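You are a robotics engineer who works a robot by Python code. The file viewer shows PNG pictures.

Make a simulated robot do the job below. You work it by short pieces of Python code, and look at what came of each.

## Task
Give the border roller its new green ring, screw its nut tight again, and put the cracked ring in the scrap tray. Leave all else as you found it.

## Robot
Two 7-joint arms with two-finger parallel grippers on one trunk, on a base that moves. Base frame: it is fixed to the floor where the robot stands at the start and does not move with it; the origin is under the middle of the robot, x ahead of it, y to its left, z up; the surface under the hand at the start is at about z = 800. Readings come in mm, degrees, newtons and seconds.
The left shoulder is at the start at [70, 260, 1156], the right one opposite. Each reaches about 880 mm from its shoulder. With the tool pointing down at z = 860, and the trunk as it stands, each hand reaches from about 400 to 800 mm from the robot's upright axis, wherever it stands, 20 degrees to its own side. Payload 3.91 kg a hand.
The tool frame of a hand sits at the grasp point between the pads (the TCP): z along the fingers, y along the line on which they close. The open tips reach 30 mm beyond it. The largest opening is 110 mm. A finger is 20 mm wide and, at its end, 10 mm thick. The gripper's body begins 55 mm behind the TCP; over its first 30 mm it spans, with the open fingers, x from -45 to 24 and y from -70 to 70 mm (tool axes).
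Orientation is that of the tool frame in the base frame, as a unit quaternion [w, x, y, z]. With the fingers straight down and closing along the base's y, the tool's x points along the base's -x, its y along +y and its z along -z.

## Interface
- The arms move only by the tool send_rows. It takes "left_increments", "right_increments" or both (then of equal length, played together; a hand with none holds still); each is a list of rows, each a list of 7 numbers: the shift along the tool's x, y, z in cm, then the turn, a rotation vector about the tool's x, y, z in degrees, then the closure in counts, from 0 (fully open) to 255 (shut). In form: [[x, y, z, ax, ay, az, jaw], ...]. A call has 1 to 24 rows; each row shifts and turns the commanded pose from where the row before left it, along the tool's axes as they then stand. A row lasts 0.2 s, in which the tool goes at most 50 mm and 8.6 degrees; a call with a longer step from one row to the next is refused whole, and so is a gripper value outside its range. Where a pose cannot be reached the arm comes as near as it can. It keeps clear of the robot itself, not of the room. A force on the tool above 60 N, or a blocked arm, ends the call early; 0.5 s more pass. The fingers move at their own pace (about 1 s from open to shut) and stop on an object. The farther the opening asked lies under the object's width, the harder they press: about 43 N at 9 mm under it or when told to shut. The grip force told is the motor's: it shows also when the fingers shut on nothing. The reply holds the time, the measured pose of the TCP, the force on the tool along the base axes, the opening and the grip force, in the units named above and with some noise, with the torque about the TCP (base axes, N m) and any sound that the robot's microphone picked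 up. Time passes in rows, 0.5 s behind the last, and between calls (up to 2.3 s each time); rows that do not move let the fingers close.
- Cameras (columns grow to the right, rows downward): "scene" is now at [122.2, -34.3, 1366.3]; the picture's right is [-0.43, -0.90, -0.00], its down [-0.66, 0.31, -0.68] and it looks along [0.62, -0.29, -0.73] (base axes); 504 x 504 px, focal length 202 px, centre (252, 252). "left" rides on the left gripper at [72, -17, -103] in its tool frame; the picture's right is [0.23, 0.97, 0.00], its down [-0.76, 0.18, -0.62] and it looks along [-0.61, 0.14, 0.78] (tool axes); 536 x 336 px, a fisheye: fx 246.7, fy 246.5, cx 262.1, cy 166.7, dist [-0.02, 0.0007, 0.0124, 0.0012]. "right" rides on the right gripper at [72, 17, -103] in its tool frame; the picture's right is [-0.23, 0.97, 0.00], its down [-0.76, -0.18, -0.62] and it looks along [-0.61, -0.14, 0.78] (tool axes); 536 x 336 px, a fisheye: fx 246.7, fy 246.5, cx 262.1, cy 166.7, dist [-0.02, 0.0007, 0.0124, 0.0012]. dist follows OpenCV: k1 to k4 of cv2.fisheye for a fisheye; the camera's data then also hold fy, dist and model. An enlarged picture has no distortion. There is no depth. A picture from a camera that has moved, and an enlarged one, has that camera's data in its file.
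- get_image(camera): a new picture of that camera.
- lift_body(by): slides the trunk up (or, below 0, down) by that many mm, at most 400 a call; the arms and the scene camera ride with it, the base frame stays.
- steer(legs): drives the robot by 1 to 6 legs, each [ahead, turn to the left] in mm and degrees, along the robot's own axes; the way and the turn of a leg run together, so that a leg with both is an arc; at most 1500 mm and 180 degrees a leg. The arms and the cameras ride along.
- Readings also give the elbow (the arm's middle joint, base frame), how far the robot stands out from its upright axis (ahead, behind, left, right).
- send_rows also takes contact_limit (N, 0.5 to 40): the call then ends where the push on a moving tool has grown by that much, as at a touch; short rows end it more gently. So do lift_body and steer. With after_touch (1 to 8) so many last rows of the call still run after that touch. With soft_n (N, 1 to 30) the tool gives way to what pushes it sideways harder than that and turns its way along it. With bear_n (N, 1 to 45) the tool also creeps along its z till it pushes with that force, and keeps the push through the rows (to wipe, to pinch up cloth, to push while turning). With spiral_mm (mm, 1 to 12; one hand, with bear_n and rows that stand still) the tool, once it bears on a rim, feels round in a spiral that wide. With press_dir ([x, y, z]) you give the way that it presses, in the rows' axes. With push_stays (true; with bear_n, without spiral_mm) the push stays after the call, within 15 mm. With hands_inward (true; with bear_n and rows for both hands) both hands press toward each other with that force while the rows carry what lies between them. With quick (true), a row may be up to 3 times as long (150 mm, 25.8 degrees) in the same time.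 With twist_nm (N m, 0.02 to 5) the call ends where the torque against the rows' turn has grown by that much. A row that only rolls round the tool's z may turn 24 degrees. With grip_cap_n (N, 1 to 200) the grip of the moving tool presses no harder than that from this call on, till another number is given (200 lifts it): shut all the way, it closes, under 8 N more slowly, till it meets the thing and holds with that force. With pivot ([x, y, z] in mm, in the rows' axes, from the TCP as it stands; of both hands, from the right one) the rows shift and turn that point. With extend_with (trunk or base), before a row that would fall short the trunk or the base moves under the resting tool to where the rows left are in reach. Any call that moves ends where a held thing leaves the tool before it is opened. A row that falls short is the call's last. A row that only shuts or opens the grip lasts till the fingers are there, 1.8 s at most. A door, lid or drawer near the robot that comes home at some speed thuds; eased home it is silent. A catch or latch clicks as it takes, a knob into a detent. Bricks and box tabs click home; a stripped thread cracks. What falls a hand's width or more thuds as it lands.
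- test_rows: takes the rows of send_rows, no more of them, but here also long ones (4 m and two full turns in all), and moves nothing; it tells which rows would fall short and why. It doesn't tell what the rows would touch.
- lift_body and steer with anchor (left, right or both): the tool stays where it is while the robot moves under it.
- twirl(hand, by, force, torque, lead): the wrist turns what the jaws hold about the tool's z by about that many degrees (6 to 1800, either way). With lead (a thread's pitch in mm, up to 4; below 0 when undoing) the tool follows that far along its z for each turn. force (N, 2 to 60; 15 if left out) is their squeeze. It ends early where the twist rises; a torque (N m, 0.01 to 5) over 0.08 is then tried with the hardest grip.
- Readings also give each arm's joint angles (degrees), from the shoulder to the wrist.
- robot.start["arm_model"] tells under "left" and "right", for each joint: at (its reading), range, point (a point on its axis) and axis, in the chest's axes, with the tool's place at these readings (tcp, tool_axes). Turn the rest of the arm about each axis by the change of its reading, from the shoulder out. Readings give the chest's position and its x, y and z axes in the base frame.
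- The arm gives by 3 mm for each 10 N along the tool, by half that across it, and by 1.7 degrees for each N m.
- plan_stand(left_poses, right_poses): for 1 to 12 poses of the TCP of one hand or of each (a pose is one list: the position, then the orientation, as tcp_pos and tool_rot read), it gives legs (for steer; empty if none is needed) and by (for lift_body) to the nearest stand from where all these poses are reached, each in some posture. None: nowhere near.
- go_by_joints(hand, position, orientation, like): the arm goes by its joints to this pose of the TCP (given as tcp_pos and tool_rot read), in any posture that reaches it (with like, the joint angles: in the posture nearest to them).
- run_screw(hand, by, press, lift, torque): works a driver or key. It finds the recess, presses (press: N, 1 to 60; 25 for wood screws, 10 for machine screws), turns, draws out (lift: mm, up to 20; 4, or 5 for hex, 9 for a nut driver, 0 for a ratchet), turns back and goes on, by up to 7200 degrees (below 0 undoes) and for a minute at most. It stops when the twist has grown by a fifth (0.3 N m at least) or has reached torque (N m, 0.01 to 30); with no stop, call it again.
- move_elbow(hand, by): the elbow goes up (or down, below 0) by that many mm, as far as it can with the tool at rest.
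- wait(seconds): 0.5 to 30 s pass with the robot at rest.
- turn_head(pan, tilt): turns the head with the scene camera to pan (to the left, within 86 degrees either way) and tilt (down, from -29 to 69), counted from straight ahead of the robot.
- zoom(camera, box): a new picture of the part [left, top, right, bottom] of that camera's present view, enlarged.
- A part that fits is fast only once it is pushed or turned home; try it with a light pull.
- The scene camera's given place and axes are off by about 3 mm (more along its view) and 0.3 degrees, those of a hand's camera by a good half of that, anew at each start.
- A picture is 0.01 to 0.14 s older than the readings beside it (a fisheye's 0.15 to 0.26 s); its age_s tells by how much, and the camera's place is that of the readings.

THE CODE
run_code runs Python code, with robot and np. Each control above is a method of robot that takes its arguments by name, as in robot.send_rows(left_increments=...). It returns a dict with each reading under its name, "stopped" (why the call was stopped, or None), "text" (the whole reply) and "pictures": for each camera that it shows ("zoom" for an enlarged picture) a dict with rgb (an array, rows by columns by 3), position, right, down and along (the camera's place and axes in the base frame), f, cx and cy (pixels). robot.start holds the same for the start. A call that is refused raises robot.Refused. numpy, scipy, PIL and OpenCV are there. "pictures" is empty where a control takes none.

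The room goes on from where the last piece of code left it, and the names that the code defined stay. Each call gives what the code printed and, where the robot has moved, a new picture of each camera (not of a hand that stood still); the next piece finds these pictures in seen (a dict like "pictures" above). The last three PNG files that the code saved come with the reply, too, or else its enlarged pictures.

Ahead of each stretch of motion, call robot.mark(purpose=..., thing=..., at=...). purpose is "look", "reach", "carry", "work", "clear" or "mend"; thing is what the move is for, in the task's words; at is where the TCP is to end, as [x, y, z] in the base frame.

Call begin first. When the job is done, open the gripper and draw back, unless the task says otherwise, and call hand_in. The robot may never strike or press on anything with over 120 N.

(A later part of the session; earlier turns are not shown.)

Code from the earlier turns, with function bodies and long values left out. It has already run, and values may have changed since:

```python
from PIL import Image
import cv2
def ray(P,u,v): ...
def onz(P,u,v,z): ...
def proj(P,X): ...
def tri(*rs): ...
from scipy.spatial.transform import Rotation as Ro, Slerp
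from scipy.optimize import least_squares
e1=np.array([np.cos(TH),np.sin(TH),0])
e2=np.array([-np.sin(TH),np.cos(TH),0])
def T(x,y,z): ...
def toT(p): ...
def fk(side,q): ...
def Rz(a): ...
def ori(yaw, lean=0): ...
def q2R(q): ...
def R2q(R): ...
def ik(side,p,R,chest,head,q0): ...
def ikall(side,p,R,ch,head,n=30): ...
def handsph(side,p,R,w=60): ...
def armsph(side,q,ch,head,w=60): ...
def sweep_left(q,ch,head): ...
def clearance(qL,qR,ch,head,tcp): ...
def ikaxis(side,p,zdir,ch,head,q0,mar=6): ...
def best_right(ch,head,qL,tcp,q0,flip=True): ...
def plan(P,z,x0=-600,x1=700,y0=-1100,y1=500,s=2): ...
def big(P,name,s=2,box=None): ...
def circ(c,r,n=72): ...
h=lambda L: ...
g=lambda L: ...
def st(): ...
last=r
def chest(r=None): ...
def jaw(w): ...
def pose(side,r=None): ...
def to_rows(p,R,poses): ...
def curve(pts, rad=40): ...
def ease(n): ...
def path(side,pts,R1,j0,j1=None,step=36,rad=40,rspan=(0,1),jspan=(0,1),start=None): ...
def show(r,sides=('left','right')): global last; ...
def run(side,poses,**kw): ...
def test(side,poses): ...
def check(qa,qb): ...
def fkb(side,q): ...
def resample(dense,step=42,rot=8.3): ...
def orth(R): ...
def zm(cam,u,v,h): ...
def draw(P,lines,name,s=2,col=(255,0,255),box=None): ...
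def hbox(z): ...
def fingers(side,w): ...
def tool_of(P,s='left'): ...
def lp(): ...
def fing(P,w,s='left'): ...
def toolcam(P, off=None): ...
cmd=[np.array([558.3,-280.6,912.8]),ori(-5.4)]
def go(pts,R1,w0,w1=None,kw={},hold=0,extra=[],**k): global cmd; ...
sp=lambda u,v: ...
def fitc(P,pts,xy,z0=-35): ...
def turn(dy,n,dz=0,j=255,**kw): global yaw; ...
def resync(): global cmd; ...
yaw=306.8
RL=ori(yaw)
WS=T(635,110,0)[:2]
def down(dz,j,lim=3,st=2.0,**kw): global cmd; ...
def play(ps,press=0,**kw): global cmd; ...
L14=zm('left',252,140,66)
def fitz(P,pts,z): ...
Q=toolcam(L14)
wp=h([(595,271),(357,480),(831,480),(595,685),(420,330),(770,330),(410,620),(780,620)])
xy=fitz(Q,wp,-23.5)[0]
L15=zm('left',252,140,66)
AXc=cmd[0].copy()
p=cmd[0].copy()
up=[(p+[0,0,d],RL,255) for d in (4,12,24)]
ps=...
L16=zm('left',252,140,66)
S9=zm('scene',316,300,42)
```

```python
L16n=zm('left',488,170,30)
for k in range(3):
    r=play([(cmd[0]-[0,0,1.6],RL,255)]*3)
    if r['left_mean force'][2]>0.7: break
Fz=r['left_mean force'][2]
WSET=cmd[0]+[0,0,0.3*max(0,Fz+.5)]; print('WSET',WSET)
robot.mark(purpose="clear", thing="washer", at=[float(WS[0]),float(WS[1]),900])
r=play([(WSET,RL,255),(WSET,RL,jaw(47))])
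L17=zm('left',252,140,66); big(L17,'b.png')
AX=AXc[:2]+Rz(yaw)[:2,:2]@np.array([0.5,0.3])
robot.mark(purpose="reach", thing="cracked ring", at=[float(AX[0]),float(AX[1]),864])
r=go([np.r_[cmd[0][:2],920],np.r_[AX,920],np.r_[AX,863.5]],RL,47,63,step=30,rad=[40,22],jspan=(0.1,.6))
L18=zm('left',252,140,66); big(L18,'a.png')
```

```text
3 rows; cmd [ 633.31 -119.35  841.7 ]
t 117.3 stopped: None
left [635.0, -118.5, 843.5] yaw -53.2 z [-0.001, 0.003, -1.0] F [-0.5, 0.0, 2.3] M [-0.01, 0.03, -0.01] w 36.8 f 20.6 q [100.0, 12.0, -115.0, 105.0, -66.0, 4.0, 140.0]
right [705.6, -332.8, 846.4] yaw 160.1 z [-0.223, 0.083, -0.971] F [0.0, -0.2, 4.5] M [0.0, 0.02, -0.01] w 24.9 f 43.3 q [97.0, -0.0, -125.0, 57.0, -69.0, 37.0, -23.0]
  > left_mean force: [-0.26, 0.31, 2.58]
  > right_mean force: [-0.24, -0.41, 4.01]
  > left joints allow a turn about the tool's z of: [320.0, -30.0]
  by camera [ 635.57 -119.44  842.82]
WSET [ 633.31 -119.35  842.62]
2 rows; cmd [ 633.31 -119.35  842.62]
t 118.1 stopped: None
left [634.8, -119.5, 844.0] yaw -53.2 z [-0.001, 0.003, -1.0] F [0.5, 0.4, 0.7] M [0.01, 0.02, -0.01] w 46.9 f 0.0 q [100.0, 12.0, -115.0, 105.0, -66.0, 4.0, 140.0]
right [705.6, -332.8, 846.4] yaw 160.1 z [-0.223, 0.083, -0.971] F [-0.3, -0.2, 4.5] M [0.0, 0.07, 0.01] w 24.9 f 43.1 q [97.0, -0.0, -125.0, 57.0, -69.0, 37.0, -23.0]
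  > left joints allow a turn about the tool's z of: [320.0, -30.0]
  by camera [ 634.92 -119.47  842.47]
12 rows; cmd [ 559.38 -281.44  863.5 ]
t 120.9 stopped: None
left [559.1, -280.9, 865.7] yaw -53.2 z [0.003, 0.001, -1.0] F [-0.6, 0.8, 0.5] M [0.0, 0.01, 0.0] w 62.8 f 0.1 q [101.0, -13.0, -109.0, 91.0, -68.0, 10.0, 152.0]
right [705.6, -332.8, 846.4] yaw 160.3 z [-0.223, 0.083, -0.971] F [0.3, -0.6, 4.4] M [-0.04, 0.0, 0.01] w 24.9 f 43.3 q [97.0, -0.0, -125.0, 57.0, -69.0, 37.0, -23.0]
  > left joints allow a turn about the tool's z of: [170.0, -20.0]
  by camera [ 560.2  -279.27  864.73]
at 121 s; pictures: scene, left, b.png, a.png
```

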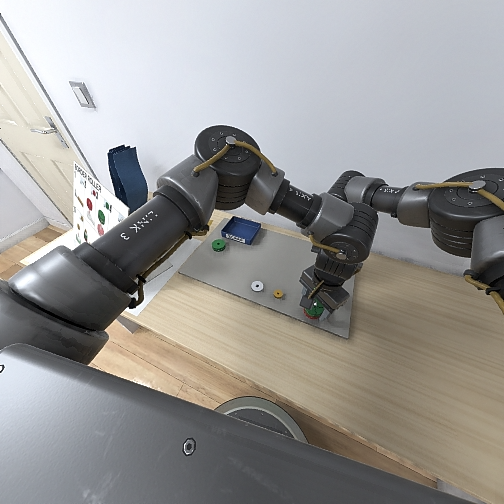

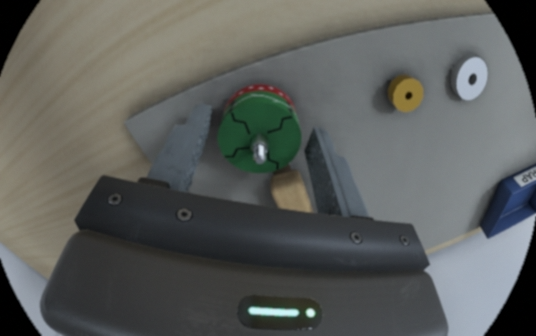

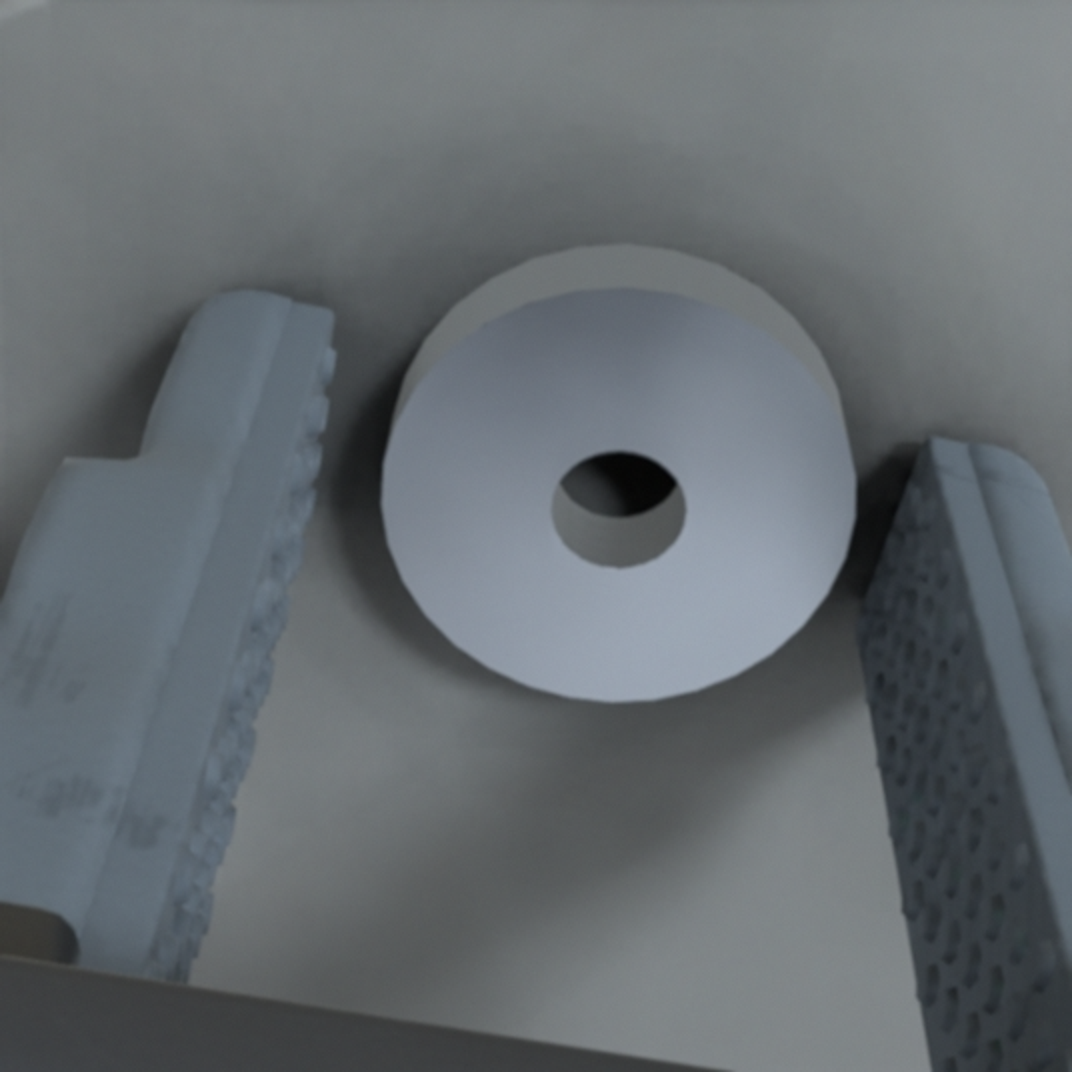

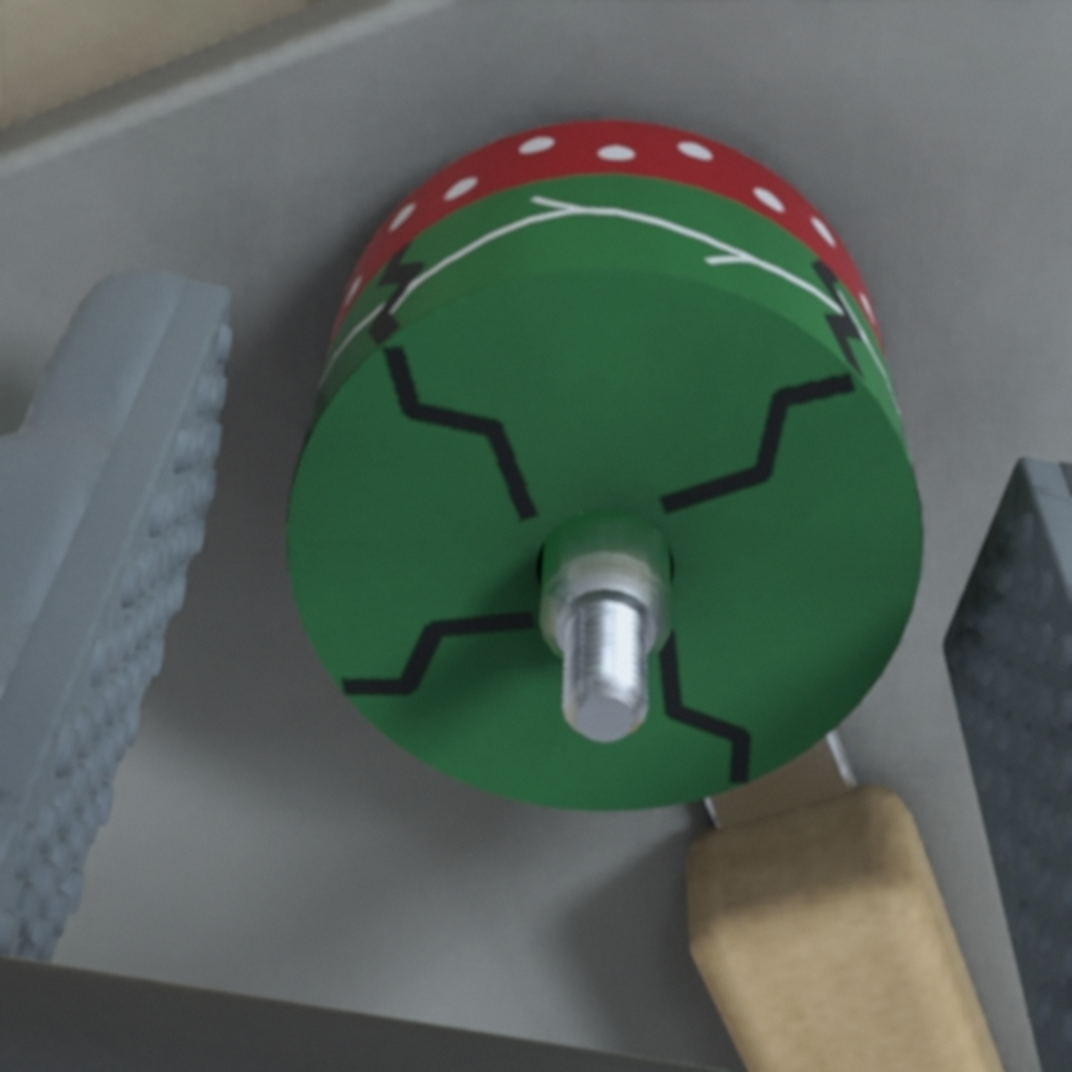

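```python
Q=toolcam(L18)
gp=h([(286,535),(922,535),(605,810),(605,268),(345,695),(760,776),(440,770),(870,685)])
for z in (-16,-17.5,-19): print(z,fitz(Q,gp,z),'tip',onz(Q,605/2,716/2,z+19.5))
xy=fitz(Q,gp,-17.5)[0]
print('green bottom',fitc(Q,h([(607,173),(440,222),(775,222)]),xy),'red bottom',fitc(Q,h([(607,120),(440,170),(775,170)]),xy))
p=cmd[0]+Rz(yaw)@np.array([xy[0],xy[1]+0.45,0])
robot.mark(purpose="reach", thing="cracked ring", at=[float(x) for x in p])
r=play([(p,RL,jaw(57)),(p,RL,255)])
L19=zm('left',252,140,66); big(L19,'a.png')
RINGAX=cmd[0].copy()
TR=T(846,264,0)[:2]
robot.mark(purpose="carry", thing="cracked ring", at=[float(TR[0]),float(TR[1]),849])
r=play([(p+[0,0,d],RL,255) for d in (3,8,15,23,33,44)])
L20=zm('left',252,140,66); big(L20,'b.png')
for ln in (0,6,12):
    Rt=Ro.from_rotvec(-e2*np.radians(ln)).as_matrix()@RL
    print(ln,robot.test_rows(left_increments=to_rows(*cmd,[(T(650,60,935),RL,255),(np.r_[TR,925],Rt,255),(np.r_[TR,848],Rt,255)]))['text'])
```

```text
-16 (array([ 0.25, -0.78]), 47.65, 0.14) tip [-0.54 -0.77  3.5 ]
-17.5 (array([ 1.19, -0.57]), 48.25, 0.14) tip [ 0.57 -0.52  2.  ]
-19 (array([ 2.12, -0.37]), 48.86, 0.14) tip [ 1.68 -0.28  0.5 ]
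green bottom (array([ 23.69, -36.  ]), np.float64(0.16)) red bottom (array([ 24.67, -44.69]), np.float64(0.14))
2 rows; cmd [ 559.99 -282.46  863.5 ]
t 122.4 stopped: None
left [559.0, -281.7, 865.6] yaw -53.2 z [0.005, 0.002, -1.0] F [0.8, 1.6, 0.3] M [0.04, -0.04, 0.01] w 48.9 f 16.7 q [101.0, -13.0, -109.0, 90.0, -68.0, 10.0, 152.0]
right [705.6, -332.8, 846.4] yaw 160.3 z [-0.223, 0.083, -0.971] F [-1.0, -0.7, 4.4] M [0.01, 0.02, 0.03] w 24.9 f 43.2 q [97.0, -0.0, -125.0, 57.0, -69.0, 37.0, -23.0]
  > left joints allow a turn about the tool's z of: [170.0, -20.0]
  by camera [ 558.85 -282.    865.23]
6 rows; cmd [ 559.99 -282.46  907.5 ]
t 123.9 stopped: None
left [559.1, -283.6, 909.0] yaw -53.2 z [0.006, -0.001, -1.0] F [0.1, -0.5, -0.9] M [-0.01, 0.0, -0.07] w 48.9 f 16.6 q [106.0, -12.0, -106.0, 92.0, -70.0, 14.0, 153.0]
right [705.6, -332.8, 846.4] yaw 160.1 z [-0.223, 0.085, -0.971] F [-0.6, 1.0, 4.6] M [-0.11, -0.18, 0.0] w 24.9 f 42.8 q [97.0, -0.0, -125.0, 57.0, -69.0, 37.0, -23.0]
  > left joints allow a turn about the tool's z of: [180.0, -20.0]
  by camera [ 559.02 -281.84  907.57]
0 every row is in reach
6 every row is in reach
12 every row is in reach
at 124 s; pictures: scene, left, a.png, b.png
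```

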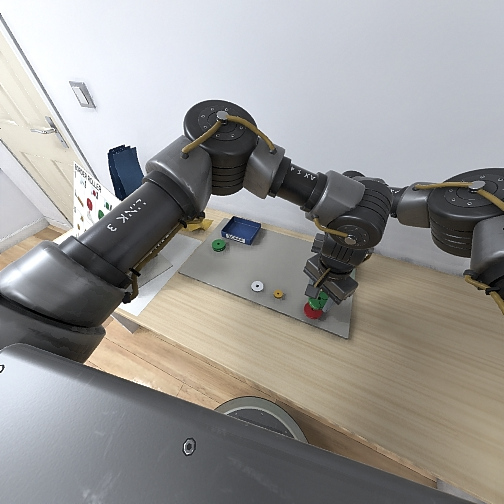

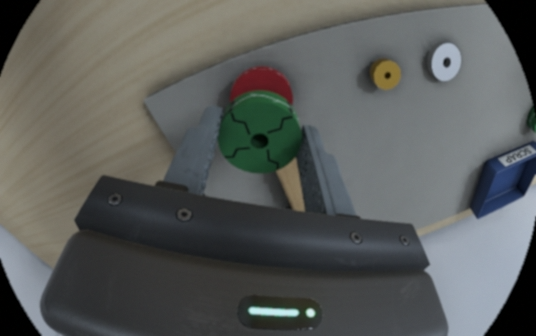

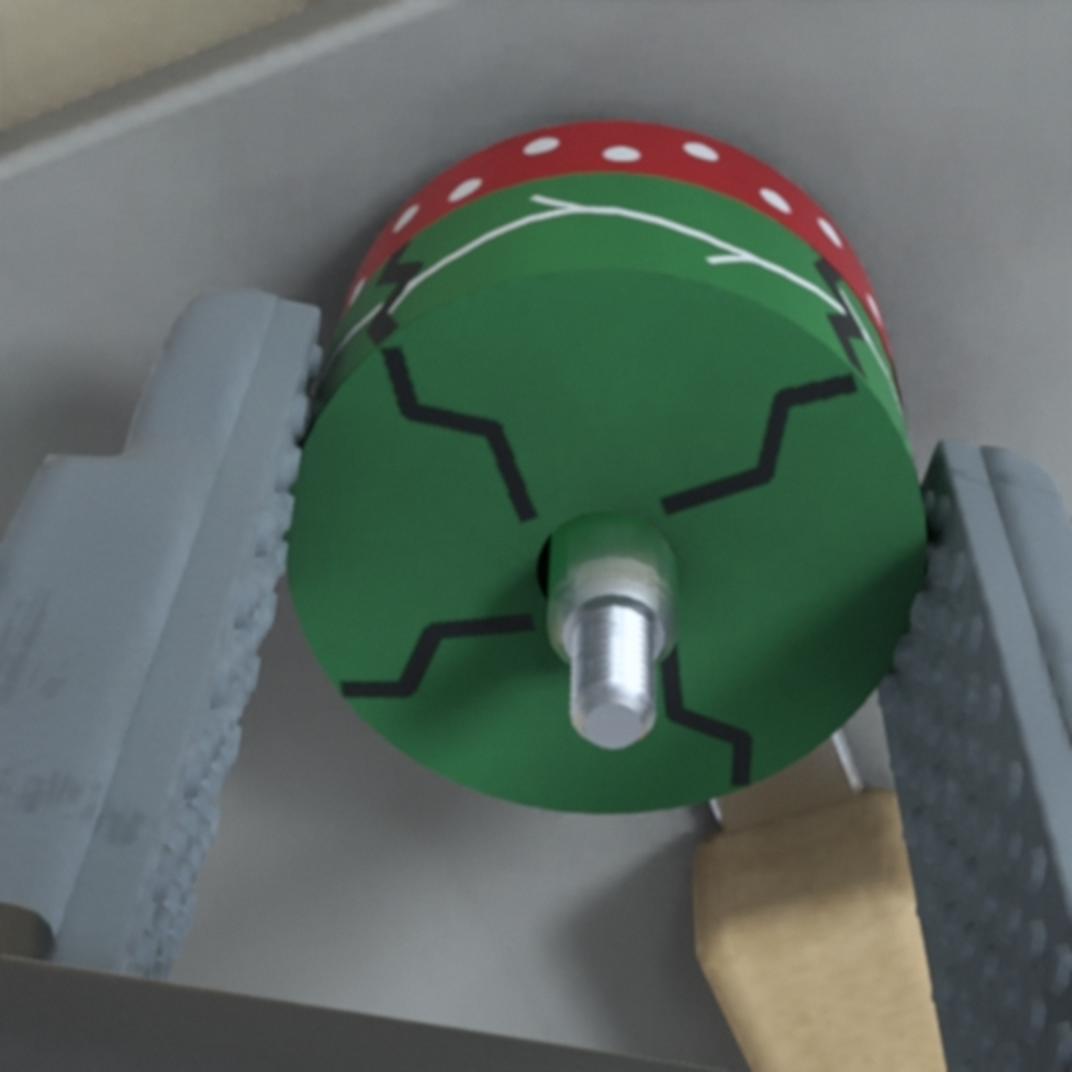

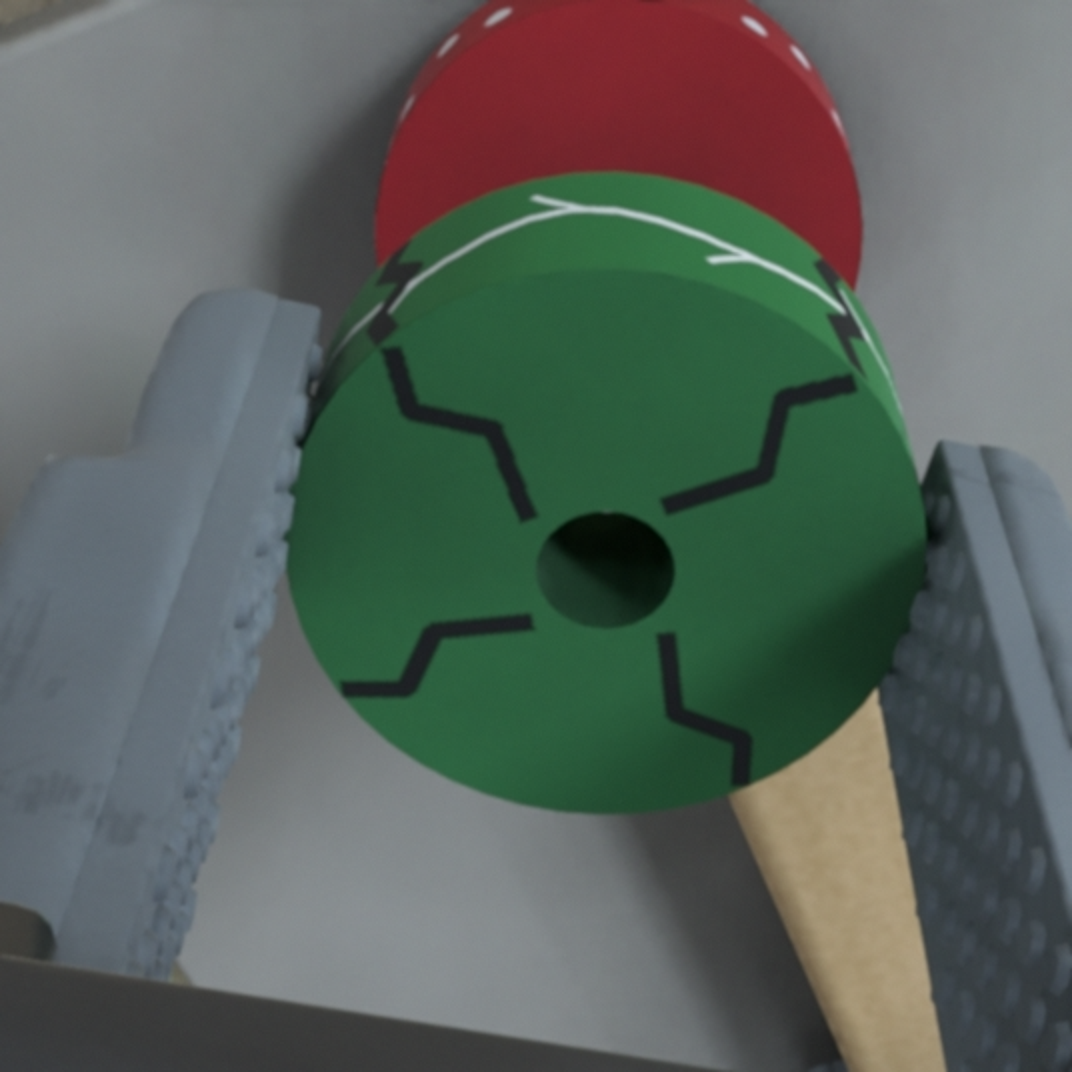

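```python
S10=zm('scene',316,300,42)
TR=T(848,264,0)[:2]; Rt=Ro.from_rotvec(-e2*np.radians(3)).as_matrix()@RL
robot.mark(purpose="carry", thing="cracked ring", at=[float(TR[0]),float(TR[1]),850])
r=go([cmd[0]+[0,0,14],T(670,60,928),np.r_[TR,925],np.r_[TR,858]],Rt,0,step=40,rad=[10,80,40],rspan=(.3,.8))
print(last['chest position'])
L21=zm('left',252,140,110); big(L21,'a.png')
S11=zm('scene',316,300,42); big(S11,'b.png',5,(160,180,370,390))
```

```text
14 rows; cmd [886.75 -49.69 858.  ]
t 127.1 stopped: None
left [888.0, -51.3, 859.8] yaw -53.2 z [0.05, -0.016, -0.999] F [1.2, 0.1, -0.1] M [0.01, 0.01, -0.01] w 48.9 f 16.6 q [96.0, 2.0, -138.0, 35.0, -60.0, 39.0, 92.0]
right [705.6, -332.9, 846.4] yaw 160.1 z [-0.223, 0.085, -0.971] F [-1.2, -0.9, 4.9] M [-0.01, 0.01, 0.02] w 24.9 f 43.2 q [97.0, -0.0, -125.0, 57.0, -69.0, 37.0, -23.0]
  > left joints allow a turn about the tool's z of: [270.0, -90.0]
  by camera [888.08 -50.95 857.61]
[146.1, -120.0, 1152.8]
at 127 s; pictures: scene, left, a.png, b.png
```

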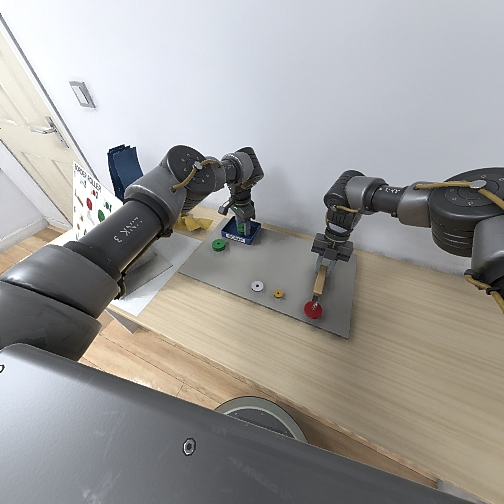

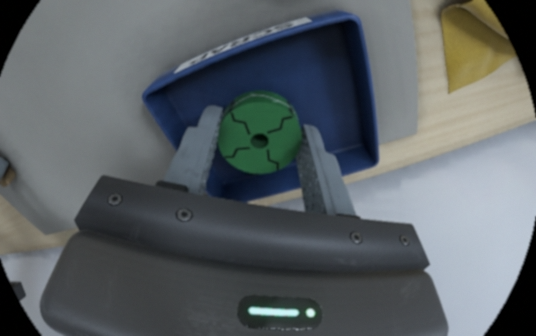

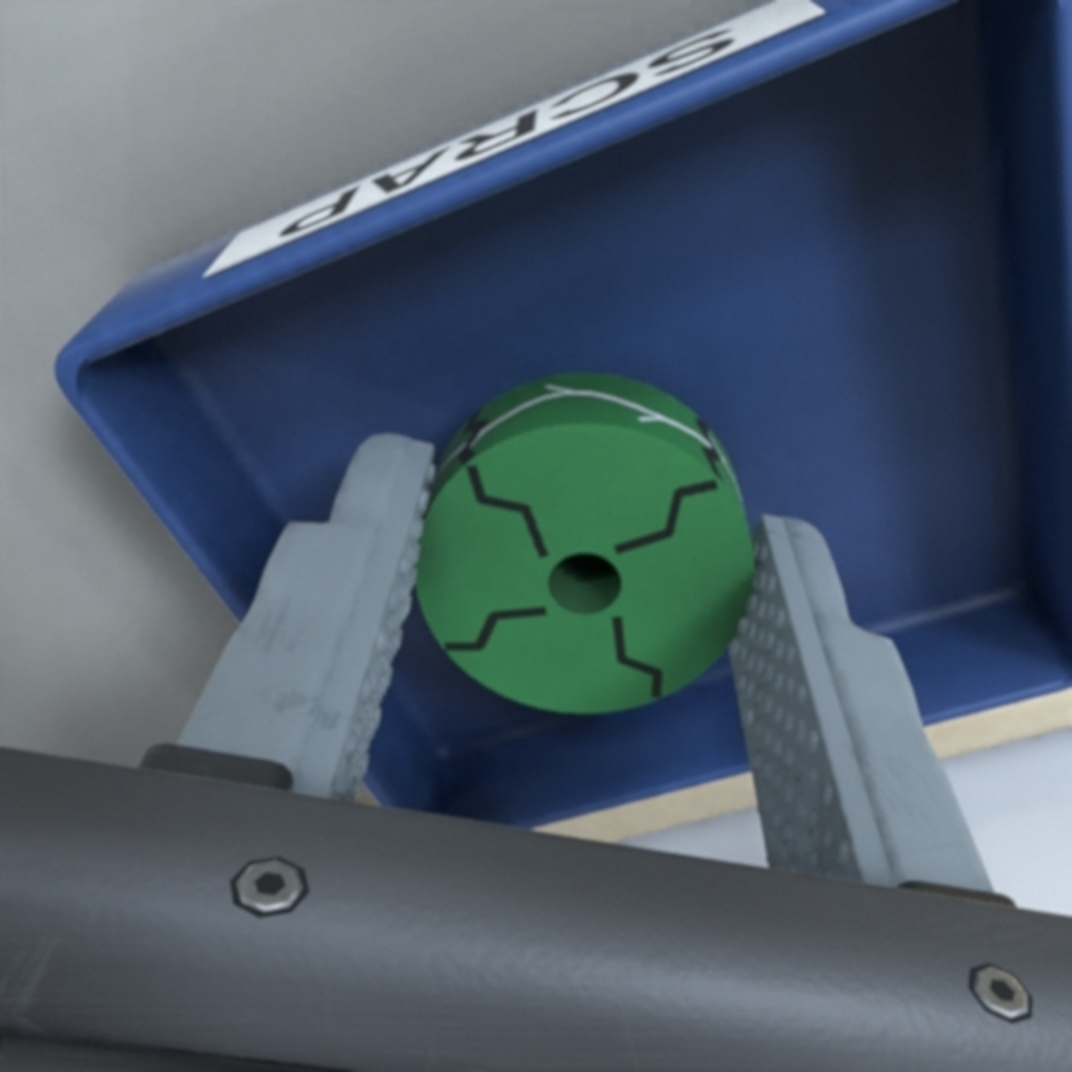

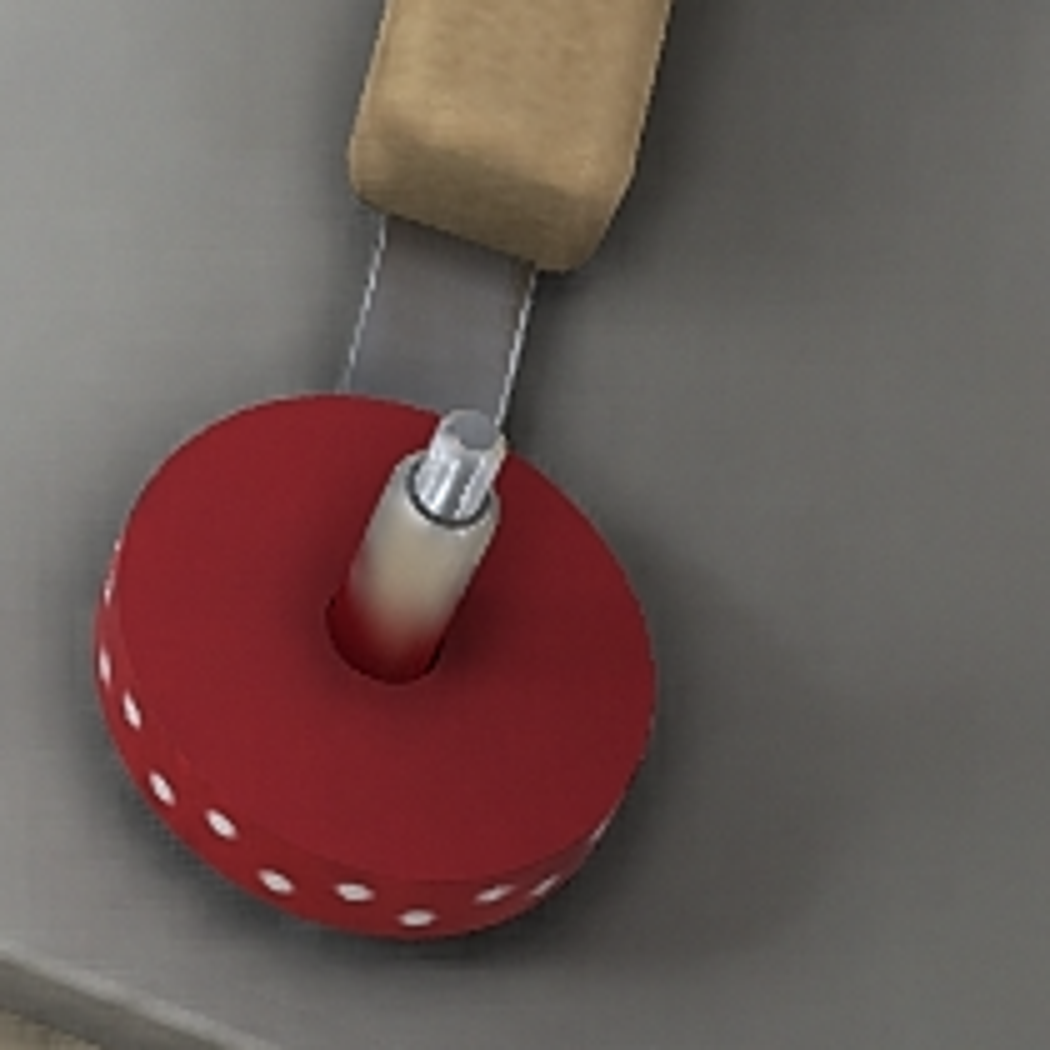

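```python
robot.mark(purpose="carry", thing="cracked ring", at=[float(TR[0]),float(TR[1]),849])
r=play([(np.r_[TR,852.5],Rt,255)]+[(np.r_[TR,848.8],Rt,255)]*3)
if r['left_mean force'][2]<0.5: r=play([(cmd[0]-[0,0,2],Rt,255)]*3)
p=cmd[0]+[0,0,0.3*max(0,r['left_mean force'][2])]
robot.mark(purpose="clear", thing="cracked ring", at=[float(TR[0]),float(TR[1]),895])
r=play([(p,Rt,255),(p,Rt,jaw(60))])
NR=np.array([808.5,33.8])
robot.mark(purpose="reach", thing="new green ring", at=[808.5,33.8,846])
r=go([np.r_[TR,900]-e1*2,np.r_[NR,900],np.r_[NR,866]],RL,60,66,step=28,rad=[25,22],jspan=(0.3,.7),rspan=(.1,.8))
L22=zm('left',252,140,66); big(L22,'a.png')
```

```text
4 rows; cmd [886.75 -49.69 848.8 ]
t 127.9 stopped: None
left [887.8, -50.9, 853.1] yaw -53.2 z [0.047, -0.017, -0.999] F [0.7, -0.4, 5.3] M [0.03, 0.06, -0.06] w 48.9 f 16.5 q [95.0, 1.0, -138.0, 34.0, -60.0, 39.0, 92.0]
right [705.6, -332.9, 846.4] yaw 160.1 z [-0.223, 0.085, -0.971] F [1.1, 0.4, 4.1] M [-0.03, 0.07, 0.03] w 24.9 f 43.0 q [97.0, -0.0, -125.0, 57.0, -69.0, 37.0, -23.0]
  > left_mean force: [0.6, 0.37, 3.87]
  > right_mean force: [0.31, -0.45, 4.39]
  > left joints allow a turn about the tool's z of: [270.0, -90.0]
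  by camera [886.44 -50.4  850.94]
2 rows; cmd [886.75 -49.69 849.96]
t 128.8 stopped: None
left [888.0, -51.1, 851.0] yaw -53.2 z [0.047, -0.017, -0.999] F [0.6, -0.4, 1.2] M [0.01, -0.01, 0.04] w 60.2 f 0.1 q [95.0, 1.0, -138.0, 34.0, -60.0, 39.0, 92.0]
right [705.6, -332.9, 846.4] yaw 160.1 z [-0.223, 0.085, -0.971] F [0.4, -0.6, 5.0] M [-0.05, 0.04, 0.04] w 24.9 f 42.1 q [97.0, -0.0, -125.0, 57.0, -69.0, 37.0, -23.0]
  > left joints allow a turn about the tool's z of: [270.0, -90.0]
  by camera [888.31 -50.45 849.3 ]
9 rows; cmd [808.5  33.8 866. ]
t 131.0 stopped: None
left [809.0, 32.9, 867.3] yaw -53.1 z [-0.001, 0.003, -1.0] F [0.3, -0.6, 0.1] M [0.01, 0.01, 0.0] w 67.0 f 0.0 q [102.0, 25.0, -122.0, 75.0, -66.0, 18.0, 99.0]
right [705.6, -332.8, 846.4] yaw 160.2 z [-0.22, 0.081, -0.972] F [-1.2, -1.0, 5.1] M [-0.04, -0.02, 0.05] w 24.9 f 43.1 q [97.0, -0.0, -125.0, 57.0, -69.0, 37.0, -23.0]
  > left joints allow a turn about the tool's z of: [280.0, -80.0]
  by camera [809.04  33.19 866.9 ]
at 131 s; pictures: scene, left, a.png
```

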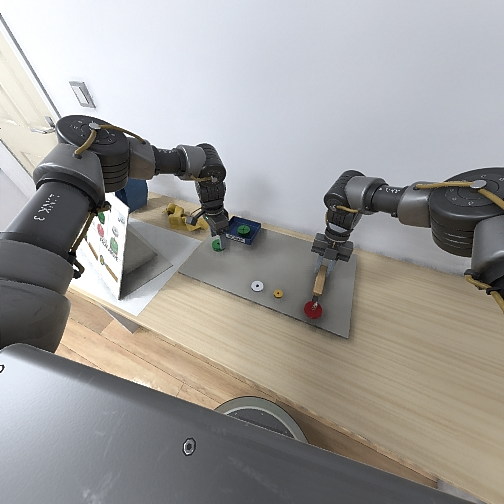

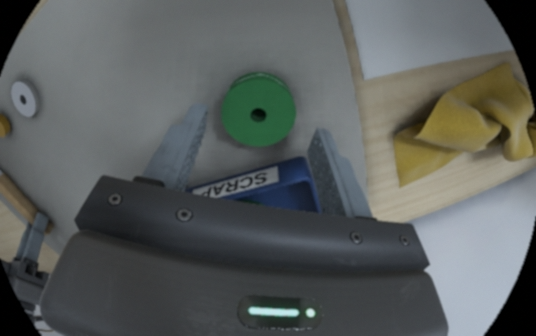

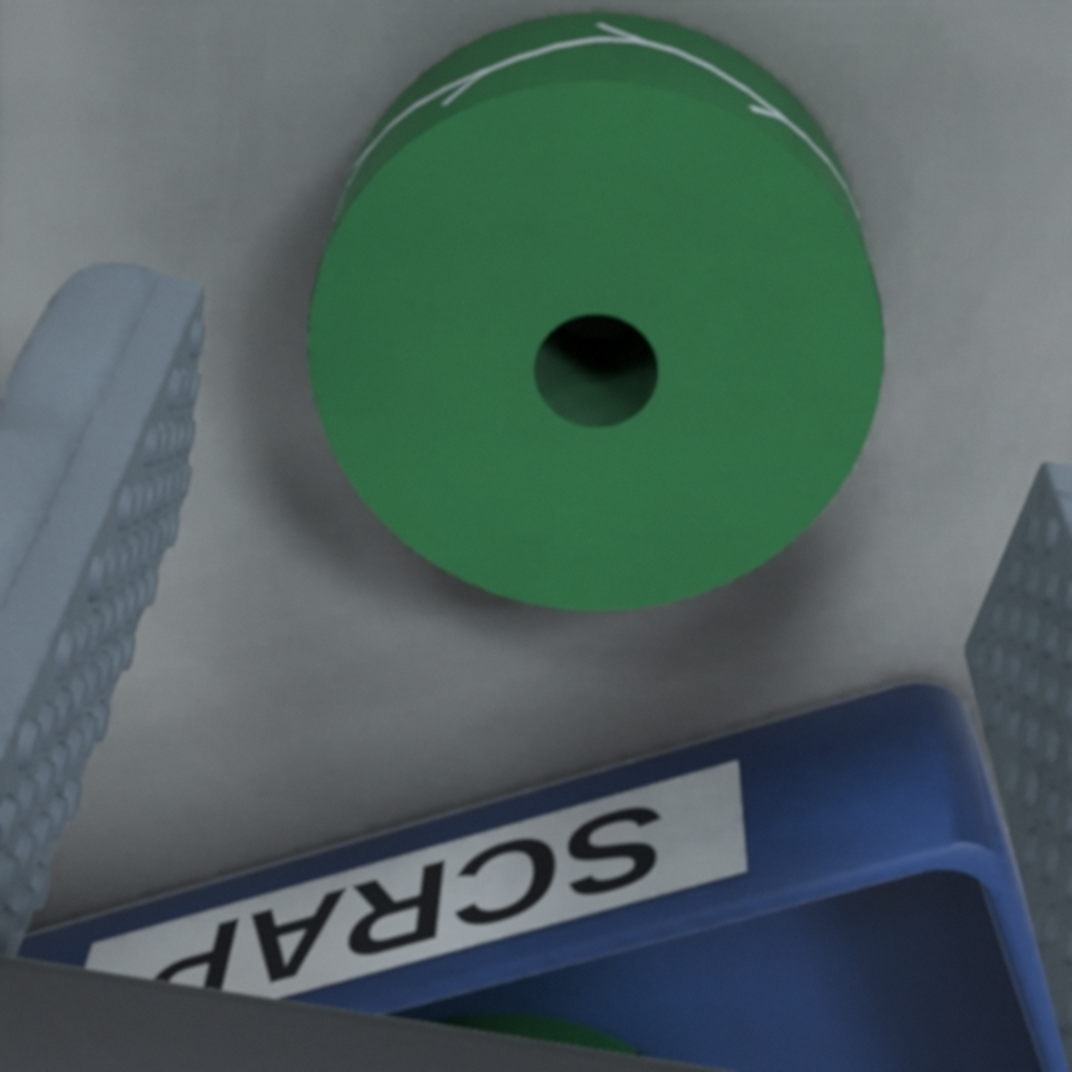

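```python
from scipy.ndimage import map_coordinates, gaussian_filter
def edgepts(Q,c,r,angs,span=1.5):
    im=gaussian_filter(Q['rgb'].astype(float),(1,1,0)); out=[]
    t=np.linspace(-span,span,61)
    for a in np.radians(angs):
        uv=proj(Q,np.array(c)+np.outer(r+t,[np.cos(a),np.sin(a),0]))
        if uv.min()<2 or uv.max()>im.shape[0]-3: continue
        v=np.stack([map_coordinates(im[...,k],[uv[:,1]-.5,uv[:,0]-.5],order=1) for k in range(3)],1)
        g=gaussian_filter(np.linalg.norm(np.gradient(v,axis=0),axis=1),1.5); out.append(uv[np.argmax(g)])
    return np.array(out)
def fit3(Q,c,parts,fixz=False,it=3):
    # parts: (radius, dz, angles)
    c=np.array(c,float)
    for k in range(it):
        E=[(r,dz,edgepts(Q,c+[0,0,dz],r,an,span=(2.0,1.2,.8)[k])) for r,dz,an in parts]
        def f(x):
            z=c[2] if fixz else x[2]
            return np.concatenate([[np.linalg.norm(onz(Q,u,v,z+dz)[:2]-x[:2])-r for u,v in pts] for r,dz,pts in E])
        s=least_squares(f,c,loss='soft_l1',f_scale=0.1); c=np.r_[s.x[:2],c[2] if fixz else s.x[2]]
    return c,round(float(np.median(np.abs(s.fun))),3)
RINGP=[(24.3,0,np.arange(-55,85,4)),(5.15,0,np.arange(0,360,10)),(24.3,0,np.arange(150,240,4))]
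ref,e=fit3(toolcam(L20),[1.4,-.5,-17.5],RINGP); print('old ring in hand',ref,e)
Q=toolcam(L22); c0=onz(Q,596/2,370/2,-38); now,e=fit3(Q,c0,RINGP); print('new ring',now,e)
REDP=[(24.3,0,np.r_[np.arange(108,150,3),np.arange(238,280,3)])]
Q20=toolcam(L20); red20,e=fit3(Q20,[1.5,0.5,-79],REDP); print('red ref',red20,e)
draw(Q20,[circ(ref,24.3),circ(ref,5.15),circ(red20,24.3)],'b.png')
d=now-ref; d[0]+=0.9; print(d)
if abs(d[2]+20)<3.5:
    p=cmd[0]+Rz(yaw)@d
    robot.mark(purpose="reach", thing="new green ring", at=[float(x) for x in p])
    r=play([(p+[0,0,13],RL,jaw(65)),(p+[0,0,4],RL,jaw(62)),(p,RL,jaw(58)),(p,RL,255)])
    L23=zm('left',252,140,66); Q=toolcam(L23); inh,e=fit3(Q,ref-[.9,0,0],RINGP); print('new ring in hand',inh,e)
    draw(Q,[circ(inh,24.3),circ(inh,5.15)],'a.png')
```

```text
old ring in hand [  1.24  -0.42 -17.18] 0.048
new ring [ -7.11  -3.27 -34.96] 0.402
red ref [ -0.56   0.25 -77.85] 0.25
[ -7.45  -2.85 -17.79]
4 rows; cmd [801.76  38.05 848.21]
t 132.9 stopped: None
left [802.2, 39.6, 851.4] yaw -53.1 z [0.004, -0.002, -1.0] F [0.5, -0.3, 1.1] M [-0.01, -0.01, 0.02] w 48.5 f 20.6 q [100.0, 26.0, -122.0, 77.0, -65.0, 15.0, 100.0]
right [705.6, -332.8, 846.4] yaw 160.2 z [-0.22, 0.081, -0.972] F [-1.0, 0.3, 4.7] M [-0.05, -0.06, 0.04] w 24.9 f 42.9 q [97.0, -0.0, -125.0, 57.0, -69.0, 37.0, -23.0]
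  > left joints allow a turn about the tool's z of: [280.0, -80.0]
  by camera [802.39  39.35 848.97]
new ring in hand [ -1.76  -1.66 -13.55] 0.384
at 133 s; pictures: scene, left, b.png, a.png
```

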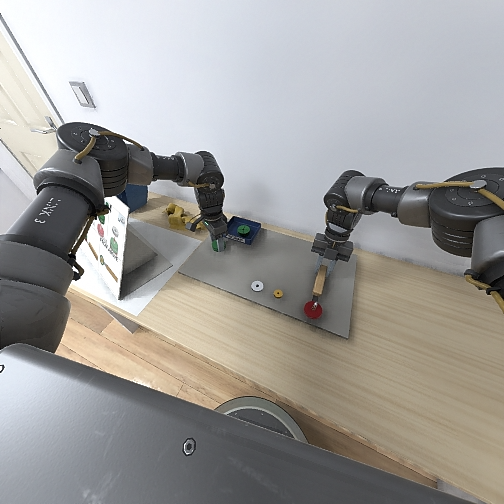

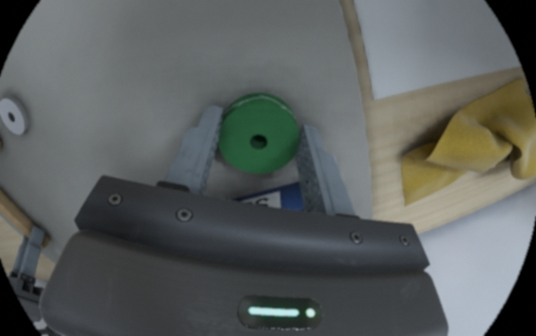

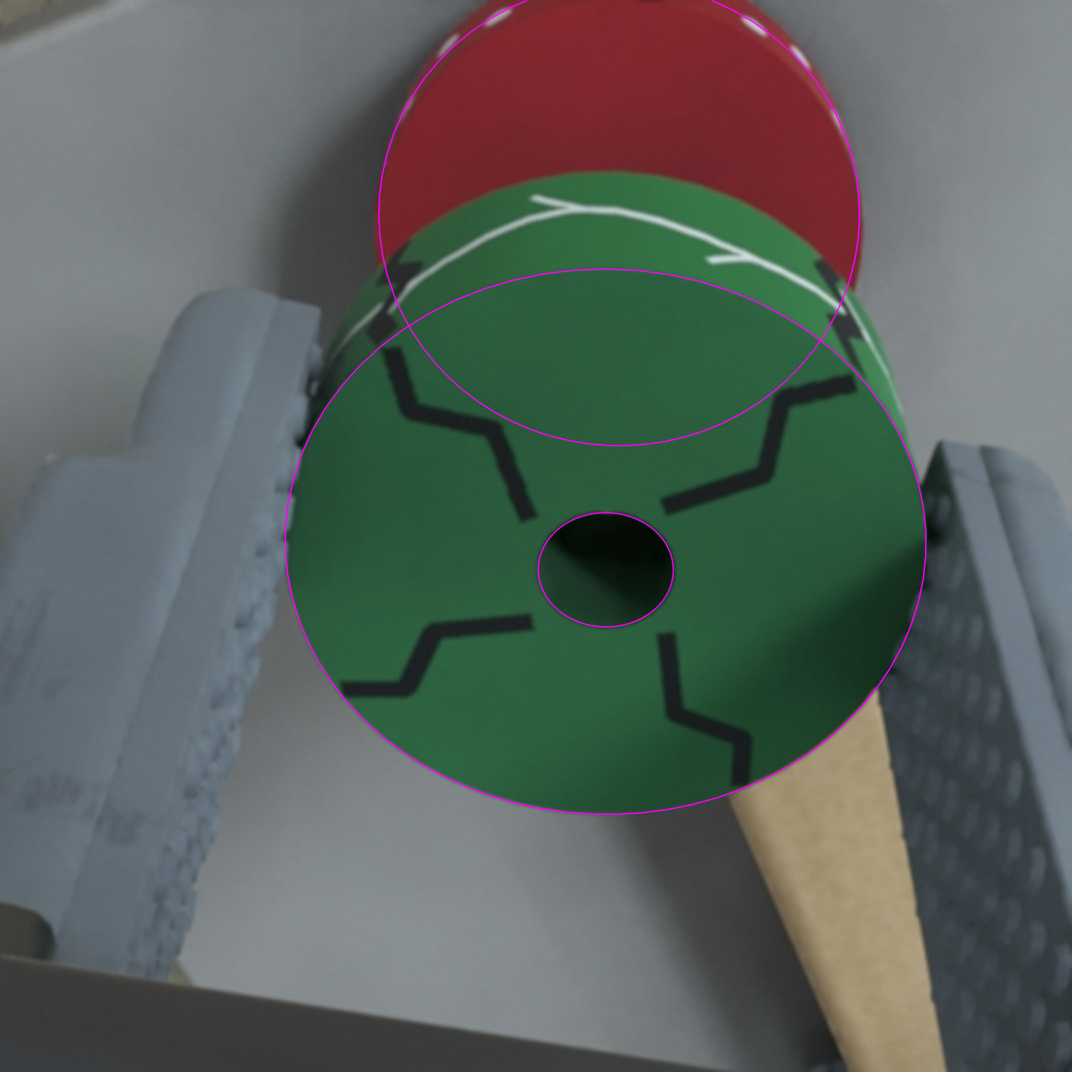

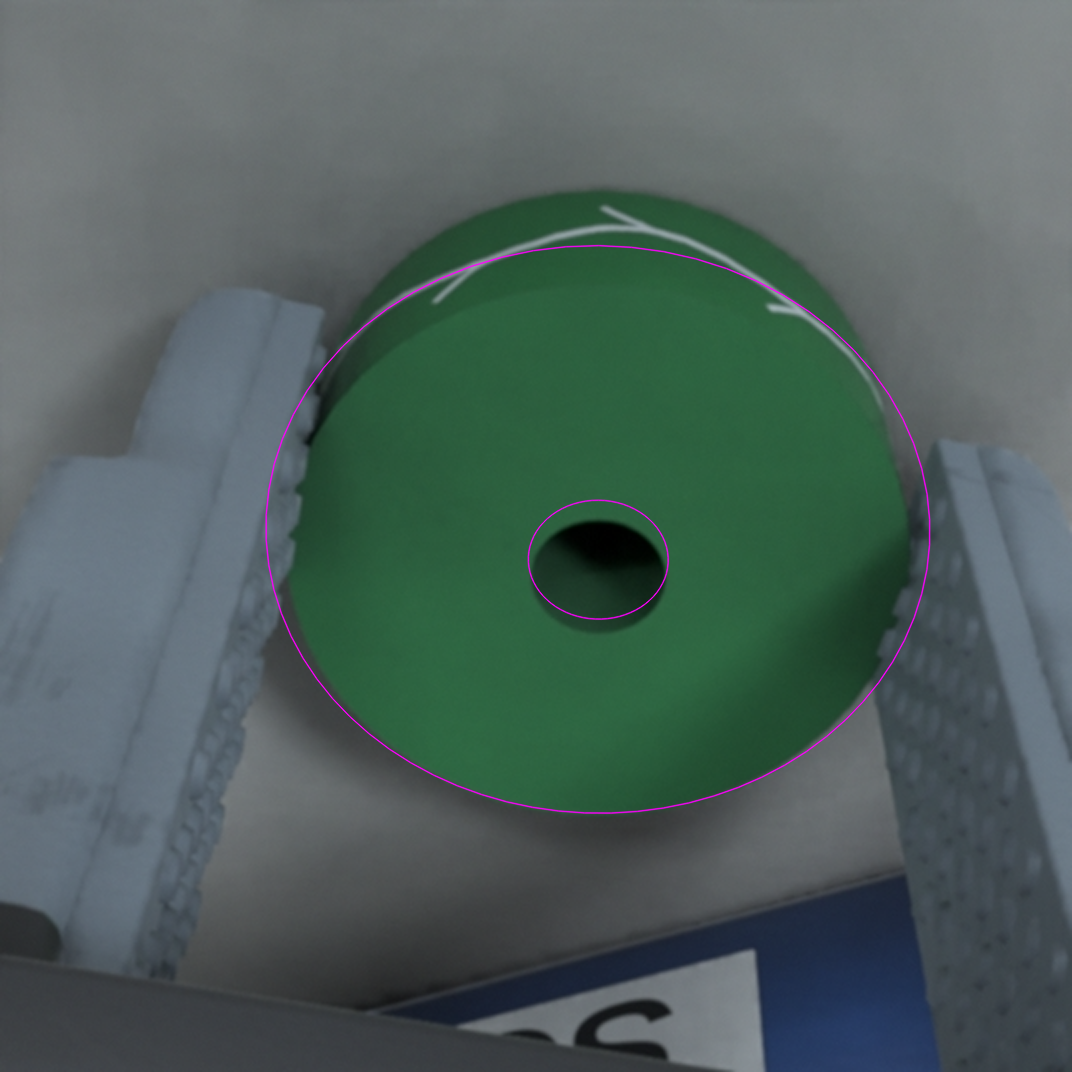

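```python
RINGP=[(24.3,0,np.arange(-45,75,3)),(5.15,0,np.arange(0,360,10))]
ref,e=fit3(Q20,[1.4,-.5,-17.5],RINGP); print('old',ref,e)
Q=toolcam(L23); inh,e=fit3(Q,onz(Q,598/2,576/2,-19.7),RINGP); print('new',inh,e)
print('bottom edge check',fitc(Q20,h([(607,171)]),ref[:2]),[onz(Q20,607/2,171/2,ref[2]-18),onz(Q,603/2,189/2,inh[2]-18)])
rp=h([(375,240),(863,228),(858,280),(378,258),(400,130),(835,125),(520,14),(715,14)])
for z in (-78,-79.2,-80.5): print(z,fitz(Q20,rp,z))
draw(Q,[circ(inh,24.3),circ(inh,5.15),circ(inh-[0,0,18],24.3)],'a.png')
print('axle by scene',[onz(P,*uv,867) for P,uv in ((S9,(160+466/5,180+430/5)),(S11,(160+468/5,180+430/5)))])
S12=zm('scene',316,300,42); 
Image.fromarray(np.hstack([cv2.resize(P['rgb'][240:380,165:315],None,fx=4,fy=4,interpolation=cv2.INTER_CUBIC) for P in (S10,S12)])).save('b.png')
```

```text
old [  1.3   -0.42 -17.26] 0.046
new [  3.9   -0.42 -20.2 ] 0.053
bottom edge check (array([ 23.81, -36.45]), np.float64(0.0)) [array([-22.36,  -5.81, -35.26]), array([-19.8 ,  -5.56, -38.2 ])]
-78 (array([1.08, 0.66]), 49.57, 0.19)
-79.2 (array([1.58, 0.77]), 49.9, 0.19)
-80.5 (array([2.12, 0.9 ]), 50.25, 0.2)
axle by scene [array([ 560.07, -283.76,  867.  ]), array([ 560.06, -283.92,  867.  ])]
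at 133 s; pictures: a.png, b.png
```

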